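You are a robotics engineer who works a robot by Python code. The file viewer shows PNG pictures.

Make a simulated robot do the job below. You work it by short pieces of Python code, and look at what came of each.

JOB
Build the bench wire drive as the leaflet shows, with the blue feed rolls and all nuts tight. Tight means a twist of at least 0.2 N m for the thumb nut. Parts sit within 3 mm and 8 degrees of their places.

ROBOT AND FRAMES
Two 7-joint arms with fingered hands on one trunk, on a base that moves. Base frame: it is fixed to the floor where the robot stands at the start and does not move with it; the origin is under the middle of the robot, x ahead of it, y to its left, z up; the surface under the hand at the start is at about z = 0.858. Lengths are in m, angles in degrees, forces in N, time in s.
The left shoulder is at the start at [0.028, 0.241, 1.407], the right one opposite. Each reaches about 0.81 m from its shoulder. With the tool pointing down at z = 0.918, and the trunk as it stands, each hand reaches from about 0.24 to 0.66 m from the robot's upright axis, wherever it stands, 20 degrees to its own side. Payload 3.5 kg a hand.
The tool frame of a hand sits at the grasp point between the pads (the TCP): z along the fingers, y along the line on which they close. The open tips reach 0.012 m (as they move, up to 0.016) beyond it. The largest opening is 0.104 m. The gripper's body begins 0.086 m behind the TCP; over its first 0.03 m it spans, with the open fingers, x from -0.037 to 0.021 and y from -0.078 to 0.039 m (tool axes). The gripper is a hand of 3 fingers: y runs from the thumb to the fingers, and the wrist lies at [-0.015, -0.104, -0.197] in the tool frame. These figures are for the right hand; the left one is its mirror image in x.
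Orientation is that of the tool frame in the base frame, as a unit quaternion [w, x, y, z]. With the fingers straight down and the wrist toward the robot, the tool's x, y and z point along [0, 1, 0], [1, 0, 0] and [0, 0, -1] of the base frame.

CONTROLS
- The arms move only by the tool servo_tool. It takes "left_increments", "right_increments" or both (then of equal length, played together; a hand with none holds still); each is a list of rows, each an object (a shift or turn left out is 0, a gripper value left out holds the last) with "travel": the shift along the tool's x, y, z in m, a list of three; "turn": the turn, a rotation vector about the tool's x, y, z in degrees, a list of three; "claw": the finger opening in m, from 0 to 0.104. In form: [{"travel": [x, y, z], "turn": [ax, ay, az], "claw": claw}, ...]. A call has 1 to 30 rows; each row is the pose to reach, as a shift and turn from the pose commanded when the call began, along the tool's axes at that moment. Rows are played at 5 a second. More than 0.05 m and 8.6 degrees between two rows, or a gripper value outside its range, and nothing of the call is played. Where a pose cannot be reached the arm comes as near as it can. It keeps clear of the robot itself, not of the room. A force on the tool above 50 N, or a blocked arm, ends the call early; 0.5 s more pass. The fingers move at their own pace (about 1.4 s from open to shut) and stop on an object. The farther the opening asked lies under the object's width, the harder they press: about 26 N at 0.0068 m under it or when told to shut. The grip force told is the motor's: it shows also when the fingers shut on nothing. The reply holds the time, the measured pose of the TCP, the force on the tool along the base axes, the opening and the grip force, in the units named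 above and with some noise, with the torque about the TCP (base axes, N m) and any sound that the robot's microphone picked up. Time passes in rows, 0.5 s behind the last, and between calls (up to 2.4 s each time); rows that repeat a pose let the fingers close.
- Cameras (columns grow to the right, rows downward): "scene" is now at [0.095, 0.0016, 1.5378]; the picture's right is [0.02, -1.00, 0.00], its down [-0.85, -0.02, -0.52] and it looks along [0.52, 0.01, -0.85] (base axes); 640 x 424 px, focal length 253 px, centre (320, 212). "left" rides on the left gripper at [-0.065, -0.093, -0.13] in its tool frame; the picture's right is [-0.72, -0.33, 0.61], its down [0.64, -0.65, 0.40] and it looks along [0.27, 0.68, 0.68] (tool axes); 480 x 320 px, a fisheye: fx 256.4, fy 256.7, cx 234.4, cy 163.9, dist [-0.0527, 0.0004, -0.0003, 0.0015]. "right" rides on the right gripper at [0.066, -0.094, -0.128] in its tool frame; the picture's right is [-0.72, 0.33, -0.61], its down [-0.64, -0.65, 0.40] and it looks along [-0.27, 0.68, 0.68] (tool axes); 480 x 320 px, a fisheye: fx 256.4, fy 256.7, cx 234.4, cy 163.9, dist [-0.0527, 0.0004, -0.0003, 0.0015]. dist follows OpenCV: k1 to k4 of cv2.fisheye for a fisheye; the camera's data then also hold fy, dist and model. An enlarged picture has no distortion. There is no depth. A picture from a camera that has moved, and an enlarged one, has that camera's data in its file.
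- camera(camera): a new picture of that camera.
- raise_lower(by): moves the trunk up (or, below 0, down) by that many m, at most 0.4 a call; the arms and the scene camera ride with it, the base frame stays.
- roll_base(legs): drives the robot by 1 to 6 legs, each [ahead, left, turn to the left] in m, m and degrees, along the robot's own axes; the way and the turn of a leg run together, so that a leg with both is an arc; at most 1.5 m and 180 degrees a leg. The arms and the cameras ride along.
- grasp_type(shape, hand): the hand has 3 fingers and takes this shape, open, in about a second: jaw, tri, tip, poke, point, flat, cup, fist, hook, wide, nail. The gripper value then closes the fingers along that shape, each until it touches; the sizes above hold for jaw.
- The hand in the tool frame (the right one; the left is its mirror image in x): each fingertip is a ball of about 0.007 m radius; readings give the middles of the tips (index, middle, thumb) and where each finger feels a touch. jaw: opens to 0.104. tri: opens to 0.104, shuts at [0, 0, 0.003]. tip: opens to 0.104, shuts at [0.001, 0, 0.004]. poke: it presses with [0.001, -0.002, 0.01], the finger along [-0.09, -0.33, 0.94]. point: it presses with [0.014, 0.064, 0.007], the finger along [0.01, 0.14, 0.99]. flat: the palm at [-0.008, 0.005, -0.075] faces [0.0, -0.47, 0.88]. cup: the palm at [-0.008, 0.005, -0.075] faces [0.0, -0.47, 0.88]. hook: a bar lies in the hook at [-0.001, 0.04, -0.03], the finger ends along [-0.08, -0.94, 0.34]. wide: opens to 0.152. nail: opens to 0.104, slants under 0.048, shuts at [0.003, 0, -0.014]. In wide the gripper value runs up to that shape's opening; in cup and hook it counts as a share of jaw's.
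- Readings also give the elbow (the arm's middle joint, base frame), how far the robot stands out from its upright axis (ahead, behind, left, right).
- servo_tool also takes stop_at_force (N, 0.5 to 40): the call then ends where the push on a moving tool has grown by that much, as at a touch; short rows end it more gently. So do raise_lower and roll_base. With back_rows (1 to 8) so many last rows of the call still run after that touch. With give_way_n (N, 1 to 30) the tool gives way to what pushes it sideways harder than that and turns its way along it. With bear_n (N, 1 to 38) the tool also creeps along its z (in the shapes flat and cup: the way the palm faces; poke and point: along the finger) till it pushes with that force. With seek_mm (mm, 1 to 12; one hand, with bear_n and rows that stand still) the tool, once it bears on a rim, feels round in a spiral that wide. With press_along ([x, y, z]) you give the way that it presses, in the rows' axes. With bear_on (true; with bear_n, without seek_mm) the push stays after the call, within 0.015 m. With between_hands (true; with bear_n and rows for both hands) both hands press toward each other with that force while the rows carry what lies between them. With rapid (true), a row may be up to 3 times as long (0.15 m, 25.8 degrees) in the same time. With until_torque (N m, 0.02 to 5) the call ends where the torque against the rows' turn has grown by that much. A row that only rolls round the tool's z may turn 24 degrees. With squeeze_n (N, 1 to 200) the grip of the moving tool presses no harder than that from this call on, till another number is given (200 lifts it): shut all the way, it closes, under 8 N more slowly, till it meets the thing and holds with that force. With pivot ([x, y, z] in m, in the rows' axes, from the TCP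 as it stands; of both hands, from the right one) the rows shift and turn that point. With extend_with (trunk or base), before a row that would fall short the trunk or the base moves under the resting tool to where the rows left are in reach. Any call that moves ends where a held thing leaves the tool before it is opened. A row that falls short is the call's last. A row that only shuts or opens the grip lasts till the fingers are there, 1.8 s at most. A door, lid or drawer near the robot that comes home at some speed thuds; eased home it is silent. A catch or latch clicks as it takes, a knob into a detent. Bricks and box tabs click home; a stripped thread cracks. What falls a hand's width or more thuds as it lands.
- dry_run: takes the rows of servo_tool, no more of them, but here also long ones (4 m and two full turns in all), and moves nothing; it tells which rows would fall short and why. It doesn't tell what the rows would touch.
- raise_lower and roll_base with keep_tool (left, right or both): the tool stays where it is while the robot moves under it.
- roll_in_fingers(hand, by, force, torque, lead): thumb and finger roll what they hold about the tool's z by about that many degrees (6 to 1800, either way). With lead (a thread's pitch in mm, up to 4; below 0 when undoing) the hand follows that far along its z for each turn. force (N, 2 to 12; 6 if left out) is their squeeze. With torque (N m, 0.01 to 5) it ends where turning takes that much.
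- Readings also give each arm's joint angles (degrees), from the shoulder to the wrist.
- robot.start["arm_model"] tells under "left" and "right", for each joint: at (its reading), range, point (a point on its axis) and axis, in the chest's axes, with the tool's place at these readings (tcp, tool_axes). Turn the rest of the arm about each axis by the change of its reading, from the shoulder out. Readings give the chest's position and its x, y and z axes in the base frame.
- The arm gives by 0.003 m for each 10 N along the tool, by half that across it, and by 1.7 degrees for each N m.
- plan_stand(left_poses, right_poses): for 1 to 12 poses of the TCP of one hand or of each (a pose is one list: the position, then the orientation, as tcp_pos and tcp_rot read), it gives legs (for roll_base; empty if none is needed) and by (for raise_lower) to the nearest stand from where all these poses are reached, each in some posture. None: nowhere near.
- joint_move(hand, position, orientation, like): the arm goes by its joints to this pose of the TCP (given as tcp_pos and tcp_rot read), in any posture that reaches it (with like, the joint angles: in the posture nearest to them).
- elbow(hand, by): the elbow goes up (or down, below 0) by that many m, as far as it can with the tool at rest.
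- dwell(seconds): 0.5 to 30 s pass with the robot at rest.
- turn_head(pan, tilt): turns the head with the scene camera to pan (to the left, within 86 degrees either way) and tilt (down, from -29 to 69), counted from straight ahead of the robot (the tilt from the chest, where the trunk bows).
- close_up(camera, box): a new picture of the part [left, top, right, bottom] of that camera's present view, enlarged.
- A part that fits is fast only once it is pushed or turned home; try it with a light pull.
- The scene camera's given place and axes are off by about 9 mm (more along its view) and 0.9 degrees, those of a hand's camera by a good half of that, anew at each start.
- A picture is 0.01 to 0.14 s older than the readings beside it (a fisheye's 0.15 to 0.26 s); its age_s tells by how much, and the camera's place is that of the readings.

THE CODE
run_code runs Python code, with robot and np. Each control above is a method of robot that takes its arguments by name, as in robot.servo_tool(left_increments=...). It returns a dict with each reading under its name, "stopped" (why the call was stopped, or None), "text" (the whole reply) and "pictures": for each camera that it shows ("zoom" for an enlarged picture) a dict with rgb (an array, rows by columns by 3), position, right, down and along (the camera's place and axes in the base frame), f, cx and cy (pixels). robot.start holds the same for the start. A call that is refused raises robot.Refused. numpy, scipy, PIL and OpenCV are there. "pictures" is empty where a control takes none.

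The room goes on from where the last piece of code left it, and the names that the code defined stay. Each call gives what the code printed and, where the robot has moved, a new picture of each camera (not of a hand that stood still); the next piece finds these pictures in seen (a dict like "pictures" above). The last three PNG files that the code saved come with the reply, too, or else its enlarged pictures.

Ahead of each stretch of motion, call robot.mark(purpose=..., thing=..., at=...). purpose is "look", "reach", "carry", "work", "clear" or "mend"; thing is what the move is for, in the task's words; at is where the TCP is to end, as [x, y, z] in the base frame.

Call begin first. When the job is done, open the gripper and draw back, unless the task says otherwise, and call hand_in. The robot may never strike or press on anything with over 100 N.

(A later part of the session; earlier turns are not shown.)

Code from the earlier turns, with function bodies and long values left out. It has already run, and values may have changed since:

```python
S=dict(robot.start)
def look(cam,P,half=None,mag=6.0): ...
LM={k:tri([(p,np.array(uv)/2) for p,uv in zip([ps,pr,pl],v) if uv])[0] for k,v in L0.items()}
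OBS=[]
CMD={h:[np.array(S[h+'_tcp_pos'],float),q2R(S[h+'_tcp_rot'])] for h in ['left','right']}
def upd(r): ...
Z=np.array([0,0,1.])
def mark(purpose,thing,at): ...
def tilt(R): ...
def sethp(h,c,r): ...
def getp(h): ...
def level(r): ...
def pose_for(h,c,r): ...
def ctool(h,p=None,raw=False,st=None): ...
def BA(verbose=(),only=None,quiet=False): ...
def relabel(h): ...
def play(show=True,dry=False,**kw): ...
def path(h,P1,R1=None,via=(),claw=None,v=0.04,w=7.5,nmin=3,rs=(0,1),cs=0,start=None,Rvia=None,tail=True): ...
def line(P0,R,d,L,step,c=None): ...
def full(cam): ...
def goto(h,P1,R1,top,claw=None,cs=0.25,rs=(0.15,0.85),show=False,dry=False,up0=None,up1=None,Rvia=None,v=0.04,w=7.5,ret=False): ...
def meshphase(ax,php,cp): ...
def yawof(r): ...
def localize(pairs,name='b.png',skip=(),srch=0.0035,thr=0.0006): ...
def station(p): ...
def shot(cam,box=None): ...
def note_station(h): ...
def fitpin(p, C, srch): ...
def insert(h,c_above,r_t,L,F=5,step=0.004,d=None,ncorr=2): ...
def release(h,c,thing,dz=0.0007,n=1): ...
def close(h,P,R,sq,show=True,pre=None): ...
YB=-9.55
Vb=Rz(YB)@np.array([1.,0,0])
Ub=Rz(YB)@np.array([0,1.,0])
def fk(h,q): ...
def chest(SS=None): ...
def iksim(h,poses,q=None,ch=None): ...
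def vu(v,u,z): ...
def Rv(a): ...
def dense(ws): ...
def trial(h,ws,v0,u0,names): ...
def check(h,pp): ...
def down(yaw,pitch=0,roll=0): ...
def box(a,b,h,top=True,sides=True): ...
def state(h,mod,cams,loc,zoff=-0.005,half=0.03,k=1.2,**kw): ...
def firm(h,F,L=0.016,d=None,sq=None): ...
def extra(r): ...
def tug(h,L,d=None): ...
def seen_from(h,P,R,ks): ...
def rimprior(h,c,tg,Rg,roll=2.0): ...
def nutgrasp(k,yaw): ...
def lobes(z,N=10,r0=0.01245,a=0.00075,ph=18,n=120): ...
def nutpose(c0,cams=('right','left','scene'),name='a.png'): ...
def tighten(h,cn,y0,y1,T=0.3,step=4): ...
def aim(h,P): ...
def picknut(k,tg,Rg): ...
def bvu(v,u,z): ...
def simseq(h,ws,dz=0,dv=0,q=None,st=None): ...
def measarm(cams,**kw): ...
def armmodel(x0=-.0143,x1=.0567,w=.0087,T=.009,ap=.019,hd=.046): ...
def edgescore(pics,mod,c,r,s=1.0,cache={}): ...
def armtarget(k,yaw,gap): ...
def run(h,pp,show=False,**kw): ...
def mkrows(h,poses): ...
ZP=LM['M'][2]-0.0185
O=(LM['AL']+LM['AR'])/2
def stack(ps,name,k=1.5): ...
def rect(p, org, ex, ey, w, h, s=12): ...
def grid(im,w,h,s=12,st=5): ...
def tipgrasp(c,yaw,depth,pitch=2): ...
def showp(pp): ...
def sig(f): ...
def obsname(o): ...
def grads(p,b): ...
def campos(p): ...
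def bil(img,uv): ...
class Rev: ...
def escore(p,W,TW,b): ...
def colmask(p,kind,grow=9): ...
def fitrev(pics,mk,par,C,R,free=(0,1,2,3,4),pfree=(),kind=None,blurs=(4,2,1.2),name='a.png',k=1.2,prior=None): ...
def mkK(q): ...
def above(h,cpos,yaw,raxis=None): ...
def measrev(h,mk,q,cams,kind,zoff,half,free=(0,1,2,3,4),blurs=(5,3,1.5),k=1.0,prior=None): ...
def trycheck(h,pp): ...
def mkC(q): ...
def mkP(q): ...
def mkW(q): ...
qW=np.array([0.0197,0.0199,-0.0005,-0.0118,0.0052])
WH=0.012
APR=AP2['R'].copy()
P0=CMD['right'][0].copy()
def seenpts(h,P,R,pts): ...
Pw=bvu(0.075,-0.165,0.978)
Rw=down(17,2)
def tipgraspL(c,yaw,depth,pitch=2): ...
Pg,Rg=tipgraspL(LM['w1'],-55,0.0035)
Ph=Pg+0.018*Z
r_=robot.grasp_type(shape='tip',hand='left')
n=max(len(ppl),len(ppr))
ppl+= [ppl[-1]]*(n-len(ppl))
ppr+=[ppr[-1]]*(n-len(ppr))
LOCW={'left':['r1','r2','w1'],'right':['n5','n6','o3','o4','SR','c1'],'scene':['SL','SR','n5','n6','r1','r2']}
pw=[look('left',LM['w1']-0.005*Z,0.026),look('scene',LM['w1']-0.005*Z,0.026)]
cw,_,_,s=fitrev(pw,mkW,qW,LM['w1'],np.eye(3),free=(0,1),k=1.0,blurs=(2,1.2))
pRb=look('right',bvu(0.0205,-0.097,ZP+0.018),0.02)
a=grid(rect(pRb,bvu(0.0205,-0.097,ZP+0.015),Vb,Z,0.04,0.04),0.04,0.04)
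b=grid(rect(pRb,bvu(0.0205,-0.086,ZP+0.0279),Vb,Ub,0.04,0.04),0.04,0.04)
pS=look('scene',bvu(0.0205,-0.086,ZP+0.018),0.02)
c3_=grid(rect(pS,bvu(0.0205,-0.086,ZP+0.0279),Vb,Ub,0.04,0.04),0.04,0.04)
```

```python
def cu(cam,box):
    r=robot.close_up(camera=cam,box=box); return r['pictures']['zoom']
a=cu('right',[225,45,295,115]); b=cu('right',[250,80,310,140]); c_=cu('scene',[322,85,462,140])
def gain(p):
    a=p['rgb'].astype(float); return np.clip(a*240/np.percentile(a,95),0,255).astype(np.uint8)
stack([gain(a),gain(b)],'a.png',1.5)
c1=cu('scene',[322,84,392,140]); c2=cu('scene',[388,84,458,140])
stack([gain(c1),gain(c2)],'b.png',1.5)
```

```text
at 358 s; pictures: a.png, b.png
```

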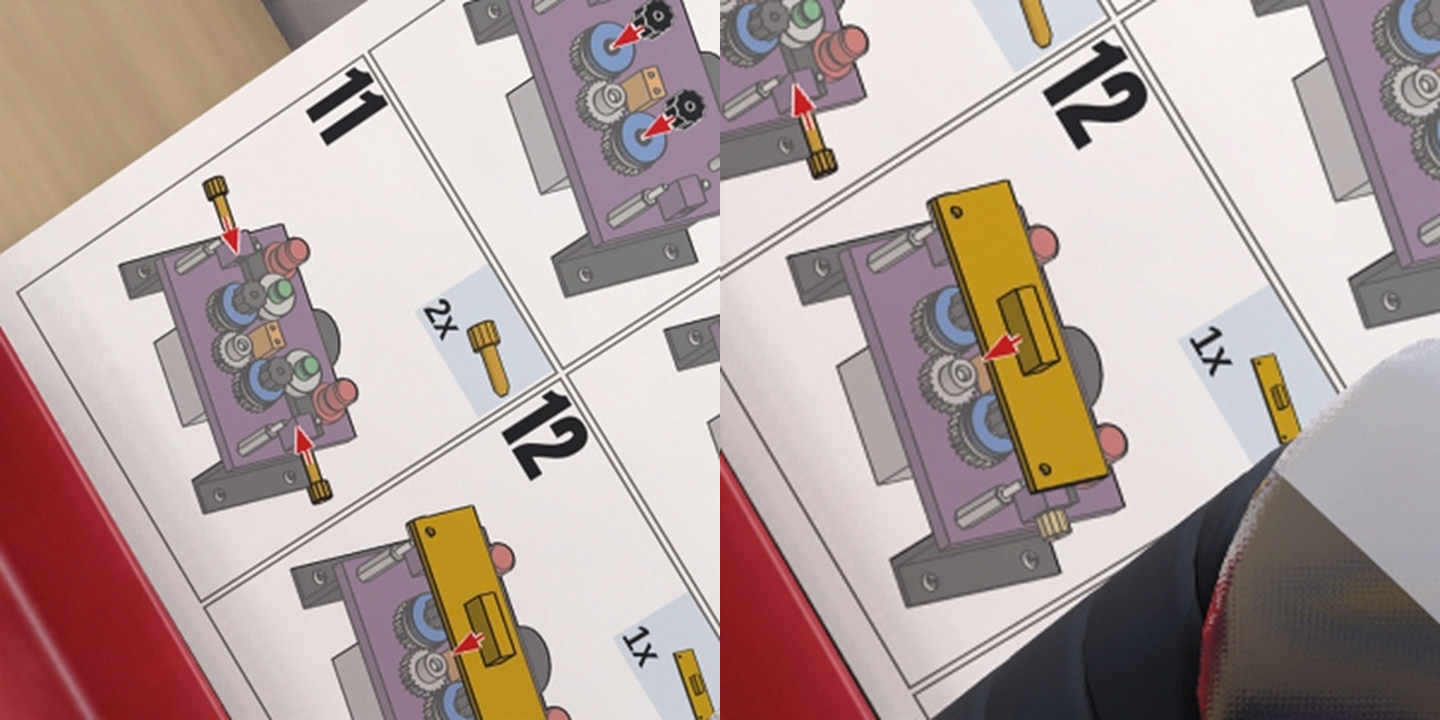

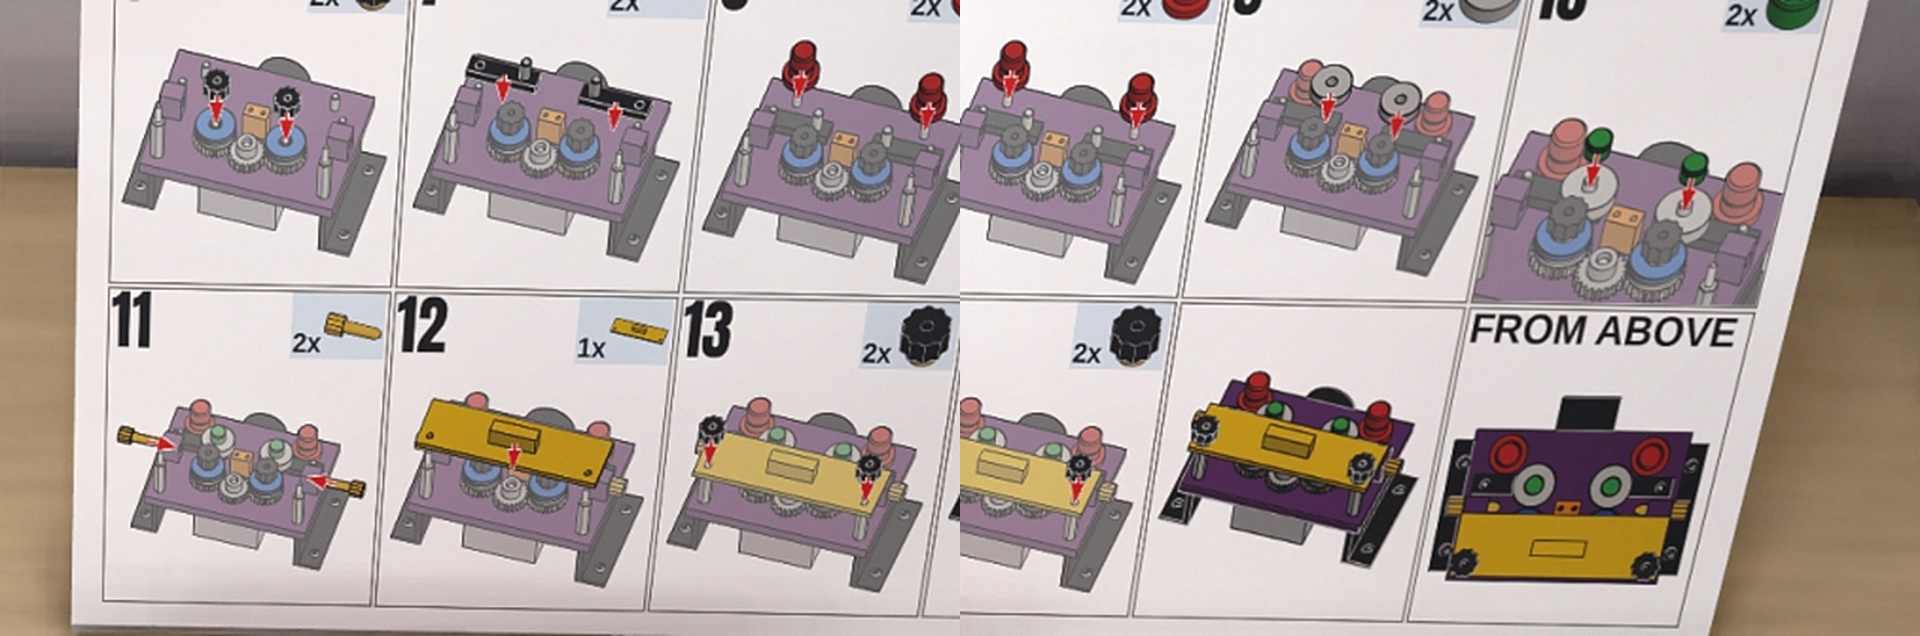

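```python
Pg,Rg=tipgraspL(cw,-55,0.0035)
mark('reach','grey roller',Pg)
run('left',path('left',Pg,Rg,v=0.007,nmin=5))
close('left',Pg,Rg,10)
localize({'left':['r1','r2']}); relabel('left')
pw=[look('left',cw-0.005*Z,0.026),look('scene',cw-0.005*Z,0.026),look('right',cw-0.005*Z,0.026)] if False else [look('left',cw-0.005*Z,0.026),look('scene',cw-0.005*Z,0.026)]
c,r,_,s=fitrev(pw,mkW,qW,cw,np.eye(3),free=(0,1,2,3,4),k=1.0,blurs=(3,1.5))
print((c-cw)*1000,tilt(r),s); sethp('left',c,r)
```

```text
check left: elbow u 0.571 z 1.149 ik err 0.1 end q [ 36.  46. -52.  82.  74. -41. -29.] margin [102.  69.  95.  60.  90.  72. 143.]
left 5 rows t 359.2 [0.5906, 0.2916, 0.8753] F [-0.3, 0.2, -0.9] open 0.0519 0.0 []
grip 0.0329 10.2 F [-0.1, -0.3, 0.7] tips [[-0.0006, 0.0236, 0.0041], [0.0088, -0.0035, -0.055], [0.0005, -0.0253, 0.0029]] touch [[-0.0007, 0.0187, 0.0037], None, [0.0008, -0.0204, 0.003]] None
rms mm 0.108 n 623 cost 811 dof 1394 bad: []
left est-cmd [ 0.02  0.14 -0.9 ] [-0.05  0.06 -0.38] stn rot [-0.08  0.06  0.  ]
[-0.5756  0.4409  0.266 ] (np.float64(-0.14), np.float64(-1.14)) 15.766343538160985
in hand [-1.02 -0.72 -1.18] tilt (np.float64(2.87), np.float64(-0.84))
at 361 s; pictures: scene, left, b.png, a.png
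```

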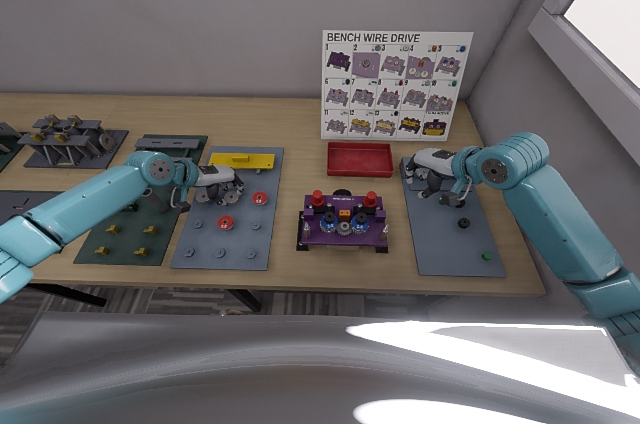

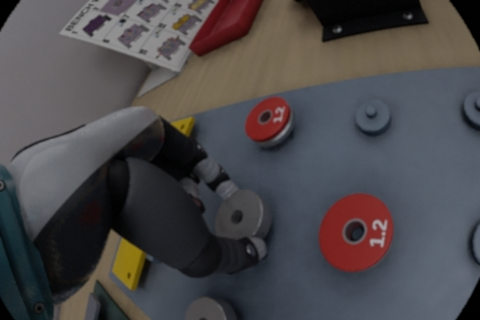

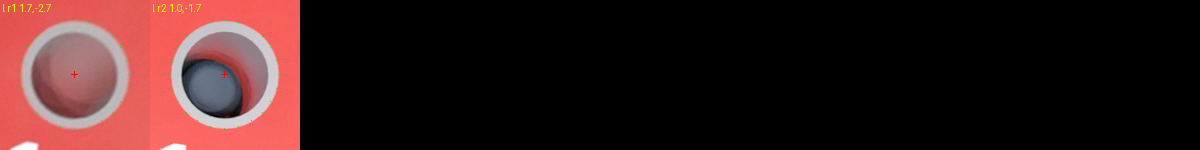

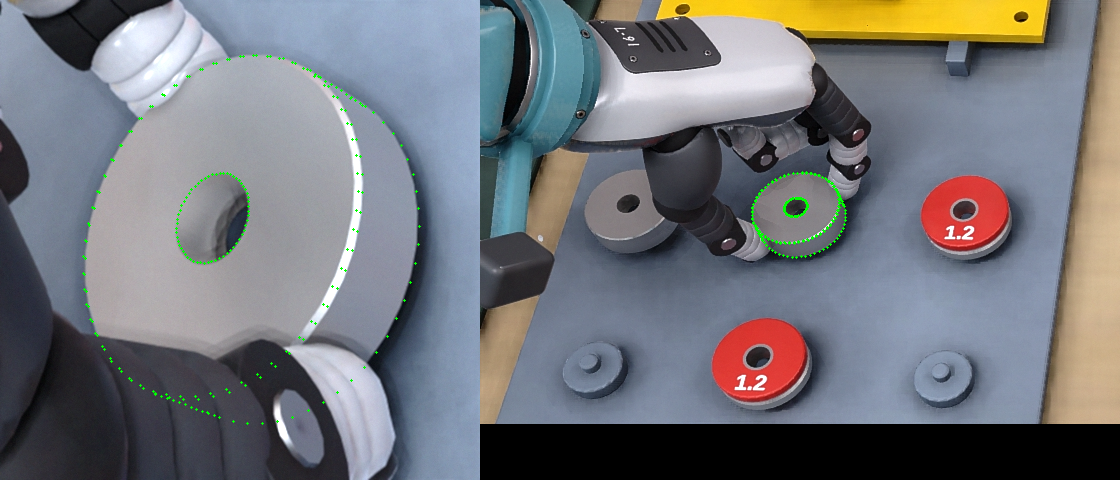

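```python
(P1,R1),rT=above('left',APR+(WH+0.005)*Z,YB-90)
pp=goto('left',P1,R1,0.993,rs=(0.25,0.85),ret=True)
showp(pp); assert trycheck('left',pp)
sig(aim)
```

```text
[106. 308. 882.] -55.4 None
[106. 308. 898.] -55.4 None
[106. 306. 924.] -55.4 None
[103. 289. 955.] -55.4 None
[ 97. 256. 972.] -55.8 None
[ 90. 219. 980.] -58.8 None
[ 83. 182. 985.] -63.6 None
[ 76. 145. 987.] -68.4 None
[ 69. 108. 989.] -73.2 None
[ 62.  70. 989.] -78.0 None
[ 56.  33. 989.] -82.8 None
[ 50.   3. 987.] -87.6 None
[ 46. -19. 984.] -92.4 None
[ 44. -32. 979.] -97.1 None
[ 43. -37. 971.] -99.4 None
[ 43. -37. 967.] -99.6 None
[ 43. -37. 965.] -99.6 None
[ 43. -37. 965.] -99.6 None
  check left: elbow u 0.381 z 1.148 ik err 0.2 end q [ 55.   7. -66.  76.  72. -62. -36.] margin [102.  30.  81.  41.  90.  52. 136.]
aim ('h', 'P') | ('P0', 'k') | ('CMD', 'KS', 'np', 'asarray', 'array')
at 361 s; pictures: none, as the robot has not moved
```

```python
mark('carry','grey roller',P1)
pp=goto('left',aim('left',P1),R1,0.993,rs=(0.25,0.85),ret=True)
run('left',pp)
LOCW2={'left':['n5','n6','o3','o4','SR'],'right':['n5','n6','o3','SR','c1'],'scene':['SL','SR','n6']}
localize(LOCW2); relabel('left')
c,r,ps=measrev('left',mkW,qW,['left','scene','right'],None,-0.006,0.027,blurs=(4,2,1.2))
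print('bottom off',np.round((c-WH*r[:,2]-APR)*1000,2))
```

```text
check left: elbow u 0.383 z 1.148 ik err 0.2 end q [ 55.   8. -66.  76.  72. -62. -36.] margin [102.  31.  81.  41.  90.  52. 136.]
left 18 rows t 364.9 [0.4716, -0.0379, 0.9628] F [0.9, 0.0, -1.7] open 0.0319 9.4 []
rms mm 0.108 n 636 cost 838 dof 1423 bad: []
left est-cmd [ 0.52 -1.86  0.12] [-0.03  0.13  0.25] stn rot [ 0.09  0.08 -0.02]
right est-cmd [ 0.39 -1.32 -0.32] [-0.08  0.03 -0.06] stn rot [ 0.03  0.06 -0.08]
part [ 0.4719 -0.0378  0.9661] moved [ 0.23  0.16 -0.07] axis [ 1.11  0.35 57.28] score 25.79
in hand [-0.82 -0.92 -1.13] tilt (np.float64(2.39), np.float64(0.08))
bottom off [1.24 0.2  5.05]
at 365 s; pictures: scene, left, b.png, a.png
```

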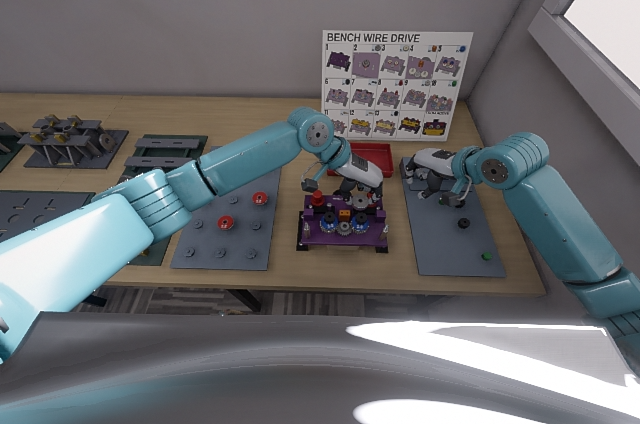

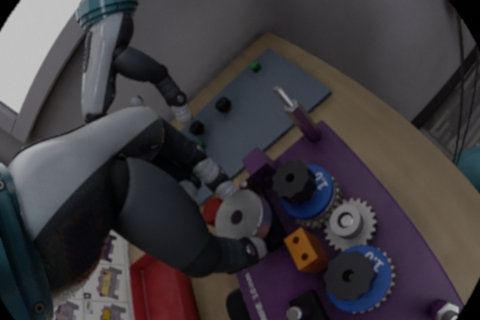

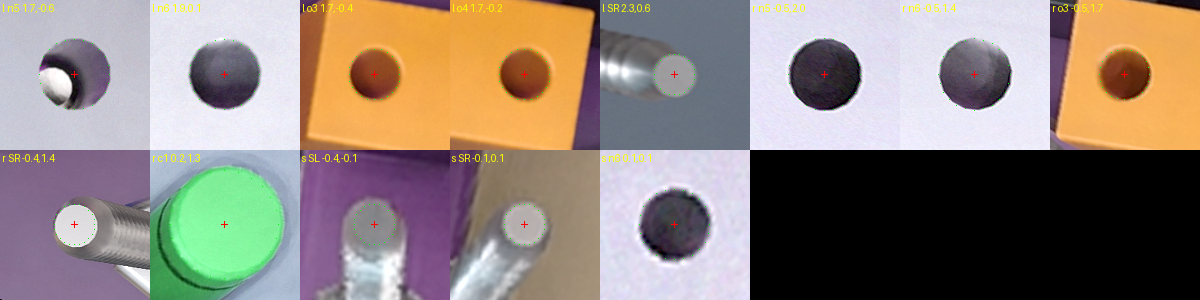

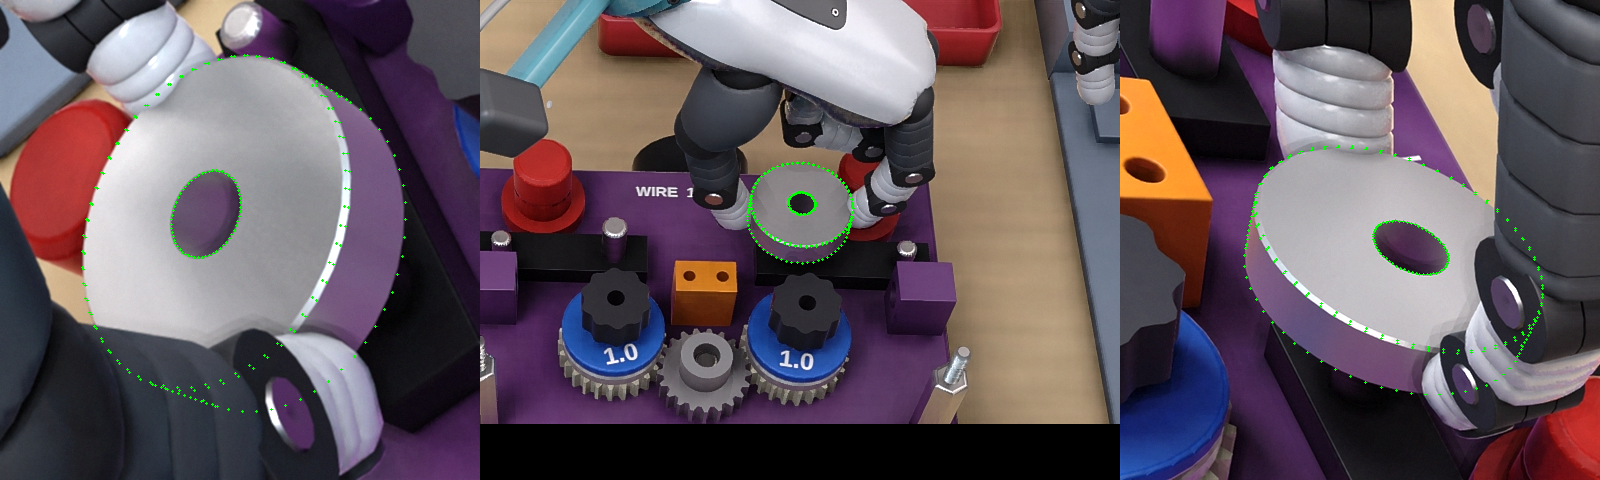

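```python
def approach(h,tg,H,gap,meas,loc):
    c,r=getp(h)
    P1,R1=pose_for(h,tg+(H+gap)*Z,level(r))
    run(h,path(h,P1,R1,v=0.004,w=2,nmin=3))
    localize(loc); relabel(h)
    c,r,ps=meas()
    off=c-H*r[:,2]-tg; print('bottom off',np.round(off*1000,2),S[h+'_force'])
    return c,r,off
def sink(h,off,L,F,step=0.0035,k=0.7,d=None):
    P0,Rs=CMD[h][0].copy(),CMD[h][1].copy()
    d=-Z if d is None else d
    lat=-(off-(off@d)*d)*k
    rows=([(P0+lat,Rs,None)] if np.linalg.norm(lat)>0.00025 else [])+line(P0+lat,Rs,d,L,step)
    play(**{h:rows},stop_at_force=F,show=False)
    print(S['stopped'],[l for l in S['text'].split('\n') if 'heard' in l],S[h+'_force'])
mW=lambda: measrev('left',mkW,qW,['left','scene','right'],None,-0.006,0.027,blurs=(4,2,1.2))
mark('carry','grey roller',CMD['left'][0]-0.024*Z)
c,r,off=approach('left',APR,WH,0.0012,mW,LOCW2)
if np.linalg.norm(off[:2])<0.001:
    sink('left',off,off[2]+0.0195,3)
    localize(LOCW2); relabel('left'); c,r,ps=mW()
    print('off',np.round((c-WH*r[:,2]-APR)*1000,2),'bottom above plate',(c[2]-WH-ZP)*1000)
```

```text
check left: elbow u 0.380 z 1.148 ik err 0.0 end q [ 54.   7. -67.  77.  70. -62. -35.] margin [115.  30.  80.  67.  93.  53. 136.]
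left 3 rows t 365.7 [0.4721, -0.0393, 0.9598] F [0.1, -0.5, -1.8] open 0.0319 9.9 []
rms mm 0.108 n 649 cost 853 dof 1452 bad: []
left est-cmd [1.06 0.43 0.17] [-0.01  0.05  0.13] stn rot [-0.01 -0.01 -0.1 ]
right est-cmd [ 0.27 -1.39 -0.32] [-0.1   0.02 -0.07] stn rot [ 0.02  0.08 -0.08]
part [ 0.4714 -0.0378  0.9622] moved [-0.11 -0.15 -0.27] axis [-0.67  0.3  57.29] score 23.57
in hand [-0.9  -0.77 -0.85] tilt (np.float64(2.22), np.float64(-0.68))
bottom off [1.09 0.21 1.11] [0.1, -0.5, -1.8]
at 366 s; pictures: scene, left, b.png, a.png
```

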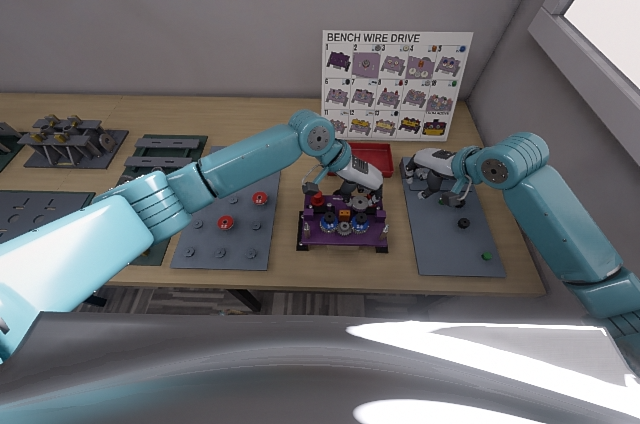

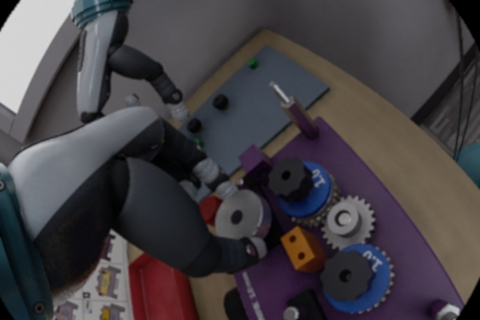

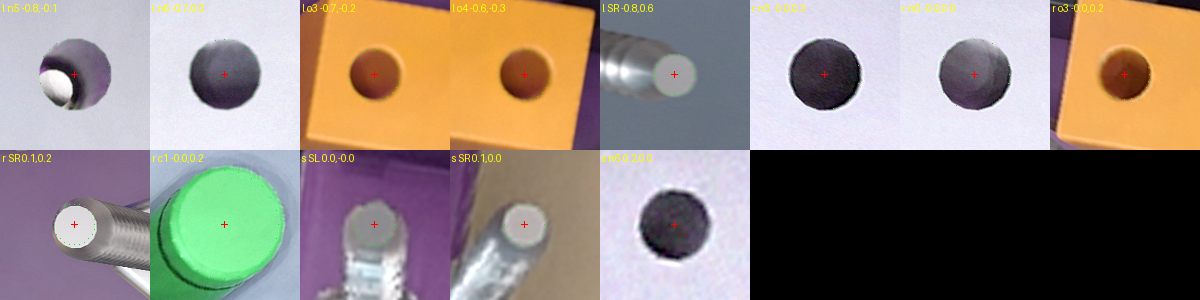

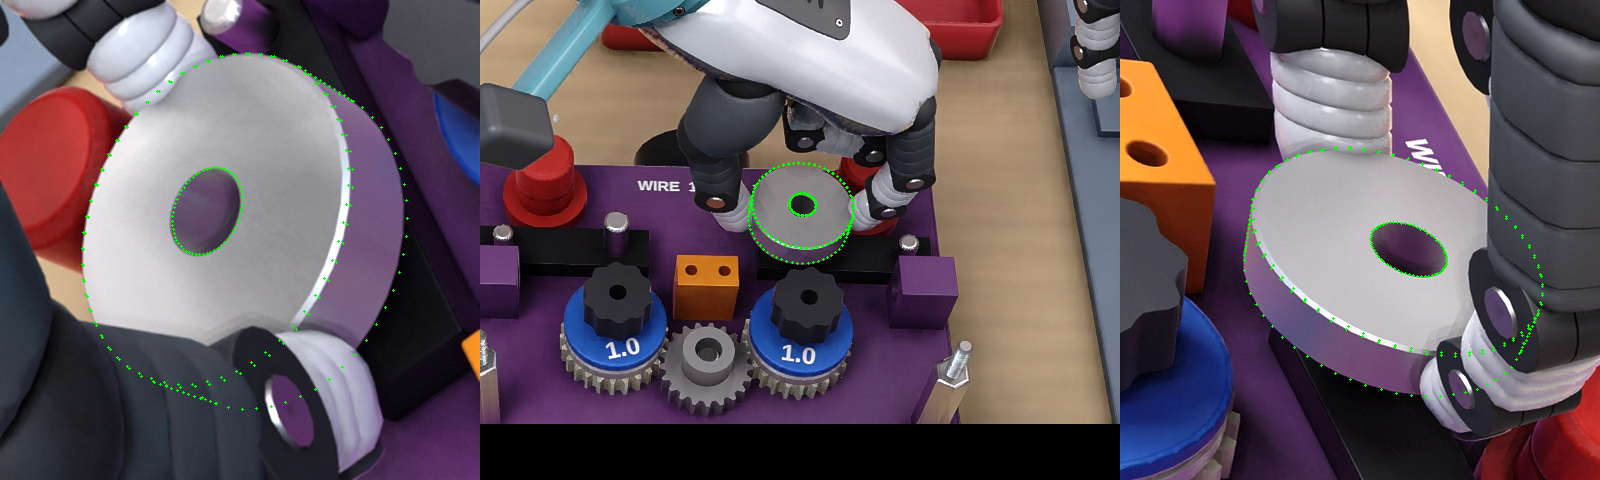

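```python
sink('left',off,off[2]+0.0195,3,k=0.85)
localize(LOCW2); relabel('left'); c,r,ps=mW()
print('off',np.round((c-WH*r[:,2]-APR)*1000,2),'bottom above plate',(c[2]-WH-ZP)*1000)
```

```text
None [] [-0.7, 0.8, 2.2]
rms mm 0.108 n 662 cost 875 dof 1481 bad: []
left est-cmd [0.15 0.17 2.04] [ 0.01  0.02 -0.08] stn rot [-0.01  0.   -0.04]
right est-cmd [ 0.32 -1.32 -0.34] [-0.08  0.02 -0.06] stn rot [ 0.04  0.06 -0.07]
part [ 0.4706 -0.0375  0.9437] moved [-0.01  0.33  0.1 ] axis [-0.49  0.33 57.29] score 19.52
in hand [-0.97 -1.09 -0.97] tilt (np.float64(2.16), np.float64(-0.52))
off [  0.26   0.52 -17.35] bottom above plate 12.447265602910651
at 367 s; pictures: scene, left, b.png, a.png
```

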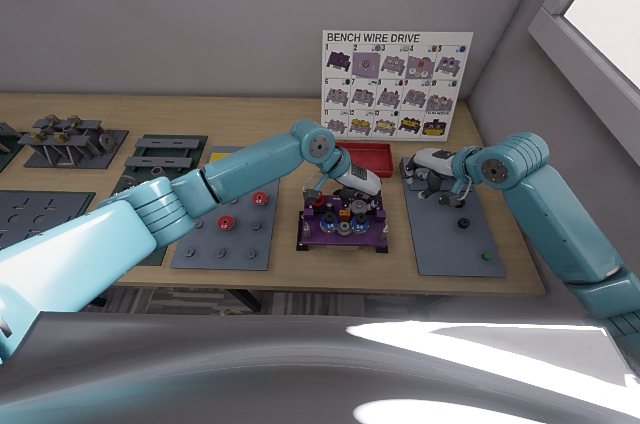

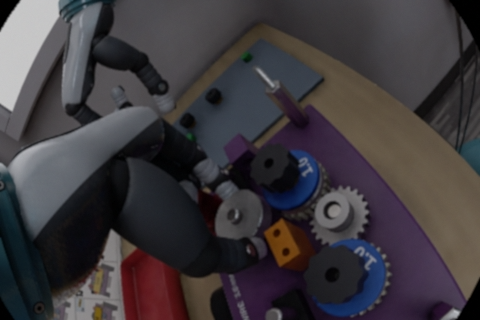

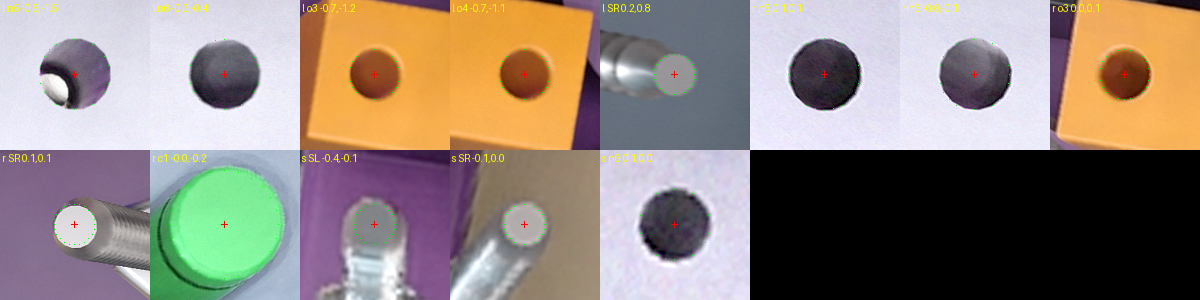

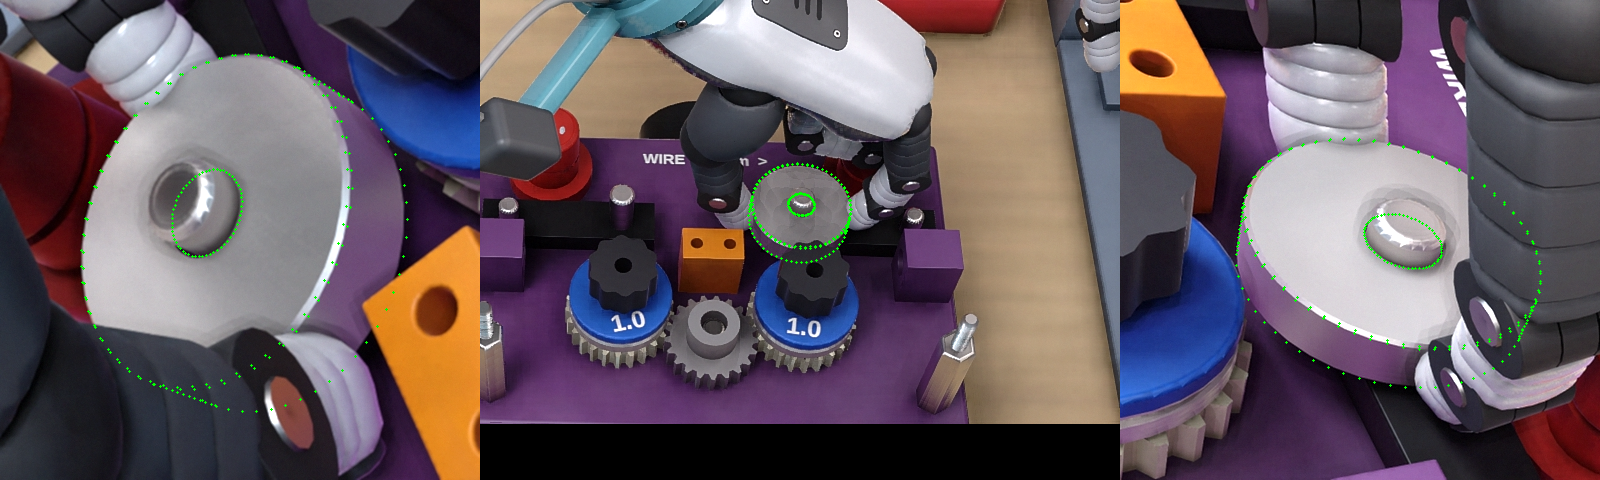

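```python
release('left',0.046,'grey roller',dz=0.002)
localize(LOCW2); relabel('left')
cg=APR.copy(); cg[2]=ZP+0.0216
ps=[look(cm,cg-0.006*Z,0.027) for cm in('left','scene','right')]
c,r,_,s=fitrev(ps,mkW,qW,cg,np.eye(3),free=(0,1,2,3,4),k=1.0,blurs=(4,2,1.2))
print(np.round(np.r_[(c-O)@Vb,(c-O)@Ub,c[2]-ZP]*1000,2),np.degrees(r[:,2]),s); wR=c.copy()
P0=CMD['left'][0].copy()
Pg,Rg=tipgraspL(LM['w2'],-55,0.003); Ph=Pg+0.017*Z
pp=goto('left',Ph,Rg,0.99,claw=0.052,rs=(0.25,0.85),cs=0.3,ret=True); showp(pp); trycheck('left',pp)
```

```text
released [0.4703, -0.0379, 0.942] [-0.2, 0.9, 0.8] 0.0345 None
rms mm 0.191 n 675 cost 1137 dof 1507 bad: [('left', 1205, 'o3', np.float64(1.79)), ('left', 1206, 'o4', np.float64(1.75)), ('left', 1207, 'SR', np.float64(0.98)), ('right', 1208, 'n5', np.float64(0.97)), ('right', 1209, 'n6', np.float64(0.88)), ('right', 1210, 'o3', np.float64(0.99)), ('right', 1211, 'SR', np.float64(1.05)), ('right', 1212, 'c1', np.float64(0.78))]
left est-cmd [ 0.52 -0.23  0.46] [ 0. -0.  0.] stn rot [-0.01  0.   -0.04]
right est-cmd [ 0.32 -1.32 -0.44] [-0.08  0.02 -0.06] stn rot [ 0.04  0.06 -0.07]
[ 40.82 -35.25  23.57] [-0.3766  2.4693 57.2413] 21.82064475450195
[ 43. -36. 948.] -99.2 None
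[ 43. -33. 963.] -99.2 None
[ 46. -13. 975.] -99.2 None
[ 51.  21. 981.] -99.2 None
[ 57.  60. 984.] -99.2 None
[ 63. 100. 985.] -98.0 None
[ 69. 139. 985.] -94.4 0.052
[ 74. 178. 985.] -90.0 0.052
[ 80. 217. 984.] -85.7 0.052
[ 86. 256. 981.] -81.4 0.052
[ 92. 295. 977.] -77.0 0.052
[ 97. 334. 970.] -72.7 0.052
[102. 366. 958.] -68.4 0.052
[105. 382. 938.] -64.0 0.052
[105. 386. 920.] -59.7 0.052
[105. 386. 908.] -56.2 0.052
[105. 386. 900.] -55.0 0.052
[105. 386. 896.] -55.0 0.052
[105. 386. 895.] -55.0 0.052
[105. 386. 895.] -55.0 0.052
  check left: elbow u 0.379 z 1.143 ik err 0.2 end q [ 35.  53. -46.  77.  88. -45. -45.] margin [101.  30.  80.  52.  71.  48. 120.]
at 368 s; pictures: scene, left, b.png, a.png
```

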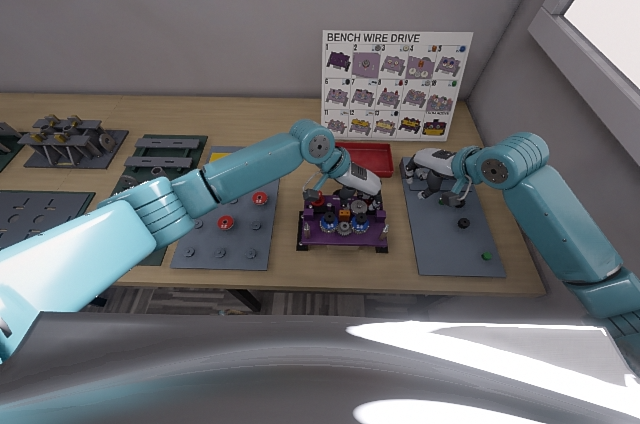

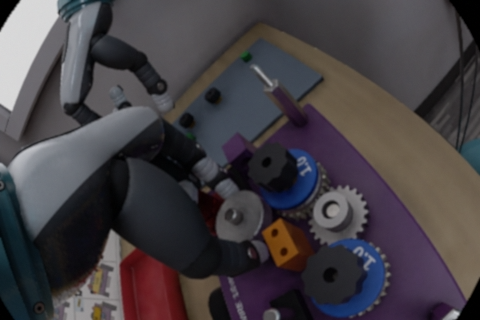

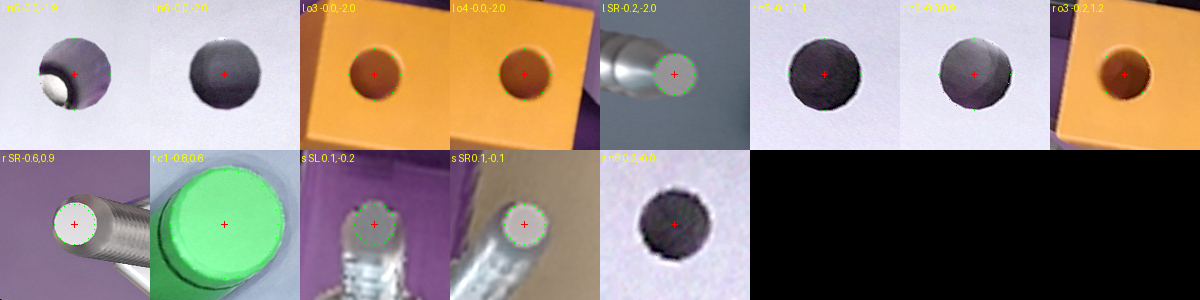

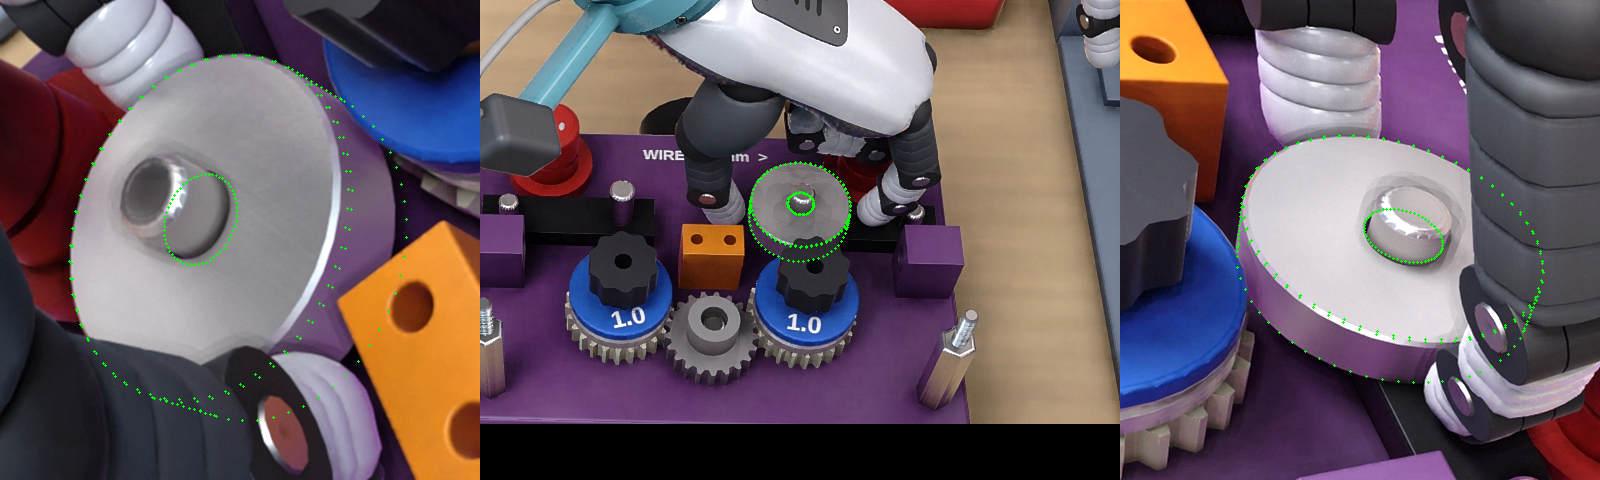

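```python
for i in range(len(OBS)-15,len(OBS)): o=OBS[i]; print(i,o['name'],o['p']['cam'],o['st'],o['p']['t'])
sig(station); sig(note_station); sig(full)
r_=robot.camera(camera='left'); print(r_['text'])
```

```text
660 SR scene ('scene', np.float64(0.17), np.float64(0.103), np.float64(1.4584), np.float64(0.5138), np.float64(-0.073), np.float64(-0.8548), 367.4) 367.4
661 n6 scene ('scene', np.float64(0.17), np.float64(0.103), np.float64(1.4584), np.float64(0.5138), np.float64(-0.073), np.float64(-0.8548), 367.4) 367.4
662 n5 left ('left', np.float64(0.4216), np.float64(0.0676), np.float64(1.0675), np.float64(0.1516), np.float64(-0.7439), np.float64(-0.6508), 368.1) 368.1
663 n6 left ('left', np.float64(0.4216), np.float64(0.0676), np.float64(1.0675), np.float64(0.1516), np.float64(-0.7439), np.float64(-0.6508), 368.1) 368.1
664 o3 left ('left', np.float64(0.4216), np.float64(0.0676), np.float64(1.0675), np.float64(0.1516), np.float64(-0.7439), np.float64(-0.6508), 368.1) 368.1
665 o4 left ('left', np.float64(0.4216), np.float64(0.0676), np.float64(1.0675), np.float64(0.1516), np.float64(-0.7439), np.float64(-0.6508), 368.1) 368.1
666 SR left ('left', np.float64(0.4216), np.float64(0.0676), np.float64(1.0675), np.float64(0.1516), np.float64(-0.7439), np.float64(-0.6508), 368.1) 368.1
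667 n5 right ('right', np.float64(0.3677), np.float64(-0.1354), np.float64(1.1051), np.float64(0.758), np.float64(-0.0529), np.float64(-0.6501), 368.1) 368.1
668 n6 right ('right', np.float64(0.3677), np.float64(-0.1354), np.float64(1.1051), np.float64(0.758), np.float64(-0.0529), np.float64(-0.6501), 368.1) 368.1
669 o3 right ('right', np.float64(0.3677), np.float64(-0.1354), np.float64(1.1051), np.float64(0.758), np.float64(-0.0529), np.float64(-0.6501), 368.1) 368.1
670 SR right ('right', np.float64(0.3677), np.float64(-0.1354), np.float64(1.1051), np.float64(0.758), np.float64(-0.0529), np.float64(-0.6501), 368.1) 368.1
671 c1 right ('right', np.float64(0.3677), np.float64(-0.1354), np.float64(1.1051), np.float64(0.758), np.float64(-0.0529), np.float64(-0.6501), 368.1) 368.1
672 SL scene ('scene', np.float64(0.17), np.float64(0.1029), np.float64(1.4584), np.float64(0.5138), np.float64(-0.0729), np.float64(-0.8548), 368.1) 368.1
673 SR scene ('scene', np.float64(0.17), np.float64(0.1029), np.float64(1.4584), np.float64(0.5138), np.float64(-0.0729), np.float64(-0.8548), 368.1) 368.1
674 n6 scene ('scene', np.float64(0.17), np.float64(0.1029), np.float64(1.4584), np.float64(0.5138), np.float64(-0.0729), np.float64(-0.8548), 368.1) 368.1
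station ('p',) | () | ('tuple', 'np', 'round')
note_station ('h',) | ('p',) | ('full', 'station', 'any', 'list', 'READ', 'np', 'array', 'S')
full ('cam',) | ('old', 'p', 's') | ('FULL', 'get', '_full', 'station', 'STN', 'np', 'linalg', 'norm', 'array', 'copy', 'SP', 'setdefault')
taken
at 368 s; pictures: none, as the robot has not moved
```

```python
print(S['left_fingertips'],S['left_touch'],S['left_opening'],S['left_finger_force'],S['left_force'])
print([k for k in r_ if k.startswith('left')][:5])
BA()
print(ctool('left')[0]-CMD['left'][0])
ps=[look(cm,cg-0.006*Z,0.027) for cm in('left','scene','right')]
c,r,_,s=fitrev(ps,mkW,qW,cg,np.eye(3),free=(0,1,2,3,4),k=1.0,blurs=(4,2,1.2))
print(np.round(np.r_[(c-O)@Vb,(c-O)@Ub,c[2]-ZP]*1000,2),np.degrees(r[:,2]),s)
```

```text
[[-0.0001, 0.0244, 0.0039], [0.0094, -0.003, -0.0593], [0.0003, -0.0276, 0.0028]] [[-0.0017, 0.0249, 0.0096], None, [0.0, -0.0204, 0.0022]] 0.0345 0.1 [-0.2, 0.9, 0.8]
[]
rms mm 0.100 n 675 cost 843 dof 1507 bad: [('right', 686, 'r2', np.float64(0.48))]
scene [-0.085 -0.131 -0.182] [ 3.6   9.05 -4.52] sd [0.03 0.03 0.03] [0.31 0.36 0.34]
left [ 0.523 -0.836  0.16 ] [ 2.84 -0.41  1.75] sd [0.04 0.04 0.03] [0.21 0.19 0.22]
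right [-0.239  0.11  -0.436] [ 6.71 -3.85  5.36] sd [0.03 0.03 0.03] [0.19 0.16 0.18]
[0. 0. 0.]
[ 41.78 -35.45  22.01] [-0.4462  0.1427 57.2939] 25.192042837408703
at 368 s; pictures: a.png
```

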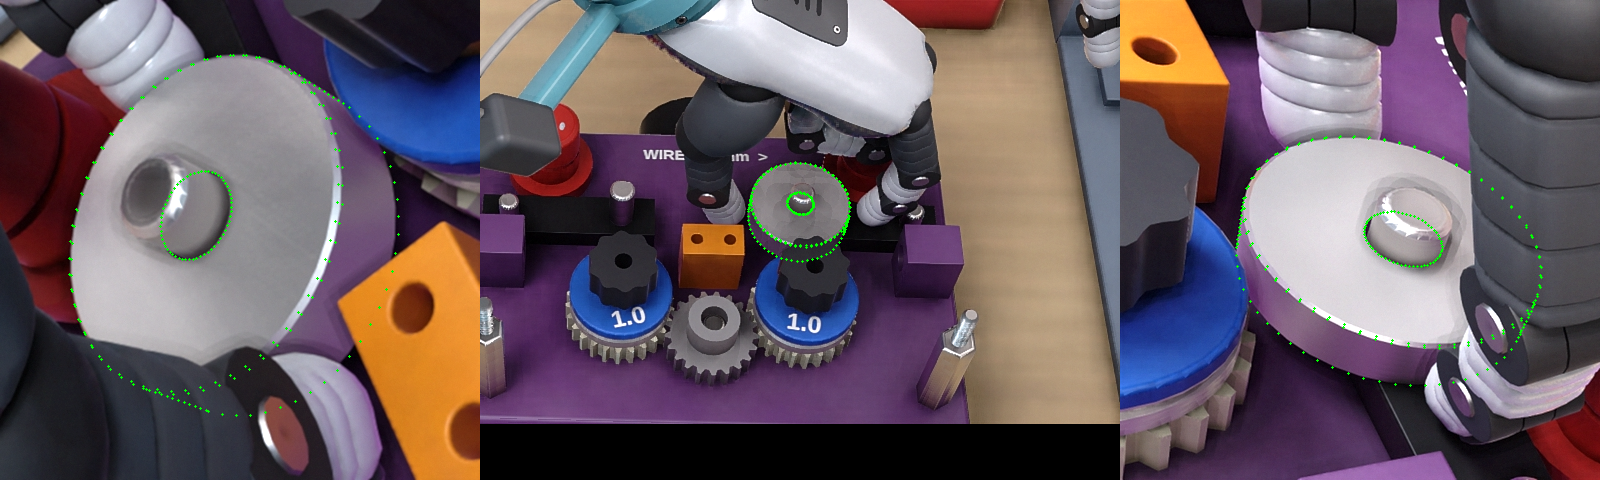

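```python
wR=c.copy()
P0=CMD['left'][0].copy(); R0_=CMD['left'][1].copy()
Pg,Rg=tipgraspL(LM['w2'],-55,0.003); Ph=Pg+0.017*Z
pp=goto('left',aim('left',Ph),Rg,0.99,claw=0.052,rs=(0.25,0.85),cs=0.3,ret=True)
pp=[(P0+0.002*Z,R0_,None),(P0+0.006*Z,R0_,None),(P0+0.013*Z,R0_,None),(P0+0.023*Z,R0_,None),((pp[1][0]+pp[2][0])/2+0.006*Z,R0_,None)]+pp[2:]
pp[5]=(pp[5][0]+0.003*Z,)+pp[5][1:]
showp(pp[:8])
mark('reach','grey roller',Pg)
run('left',pp)
full('left');full('right');full('scene')
```

```text
[ 43. -36. 945.] -99.2 None
[ 43. -36. 949.] -99.2 None
[ 43. -36. 956.] -99.2 None
[ 43. -36. 966.] -99.2 None
[ 45. -23. 975.] -99.2 None
[ 46. -13. 978.] -99.2 None
[ 51.  21. 981.] -99.2 None
[ 57.  60. 984.] -99.2 None
  check left: elbow u 0.378 z 1.142 ik err 0.2 end q [ 35.  53. -46.  77.  88. -45. -44.] margin [101.  30.  80.  52.  71.  48. 120.]
left 23 rows t 373.1 [0.6023, 0.3653, 0.8969] F [-0.5, -0.6, -0.3] open 0.0505 0.1 []
at 373 s; pictures: scene, left
```

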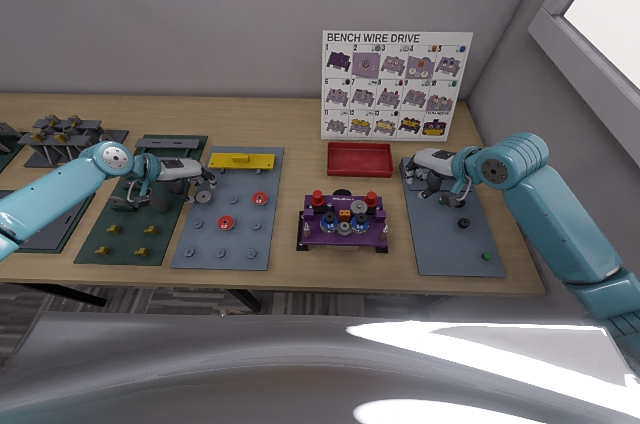

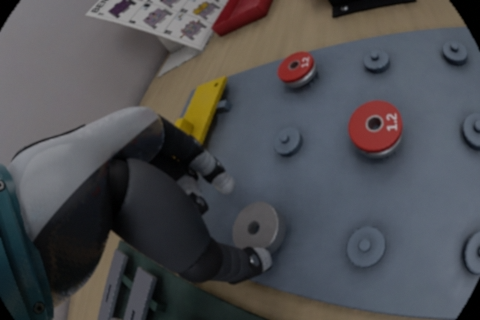

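```python
LOCW={'left':['r1','r2','w2'],'right':['n5','n6','o3','o4','SR','c1'],'scene':['SL','SR','n5','n6','r1','r2']}
localize(LOCW); relabel('left'); relabel('right')
pw=[look('left',LM['w2']-0.005*Z,0.026),look('scene',LM['w2']-0.005*Z,0.026)]
cw,_,_,s=fitrev(pw,mkW,qW,LM['w2'],np.eye(3),free=(0,1),k=1.0,blurs=(2,1.2))
print((cw-LM['w2'])*1000,s)
pG1=look('scene',LM['gh1']+0.086*Ub+0.02*Vb,0.1); pG2=look('left',LM['gh1']+0.04*Ub+0.02*Vb,0.06)
a=cu('scene',[105,150,225,230])
stack([gain(a),gain(pG1),gain(pG2)],'c.png',1.0)
```

```text
rms mm 0.099 n 690 cost 851 dof 1540 bad: [('right', 686, 'r2', np.float64(0.48))]
left est-cmd [ 1.28 -0.32  1.33] [ 0.04 -0.15 -0.09] stn rot [ 0.02  0.   -0.03]
right est-cmd [ 0.18 -1.17 -0.45] [-0.04  0.02 -0.08] stn rot [ 0.04  0.06 -0.03]
[0.1023 0.0132 0.    ] 17.731290969597687
at 373 s; pictures: b.png, a.png, c.png
```

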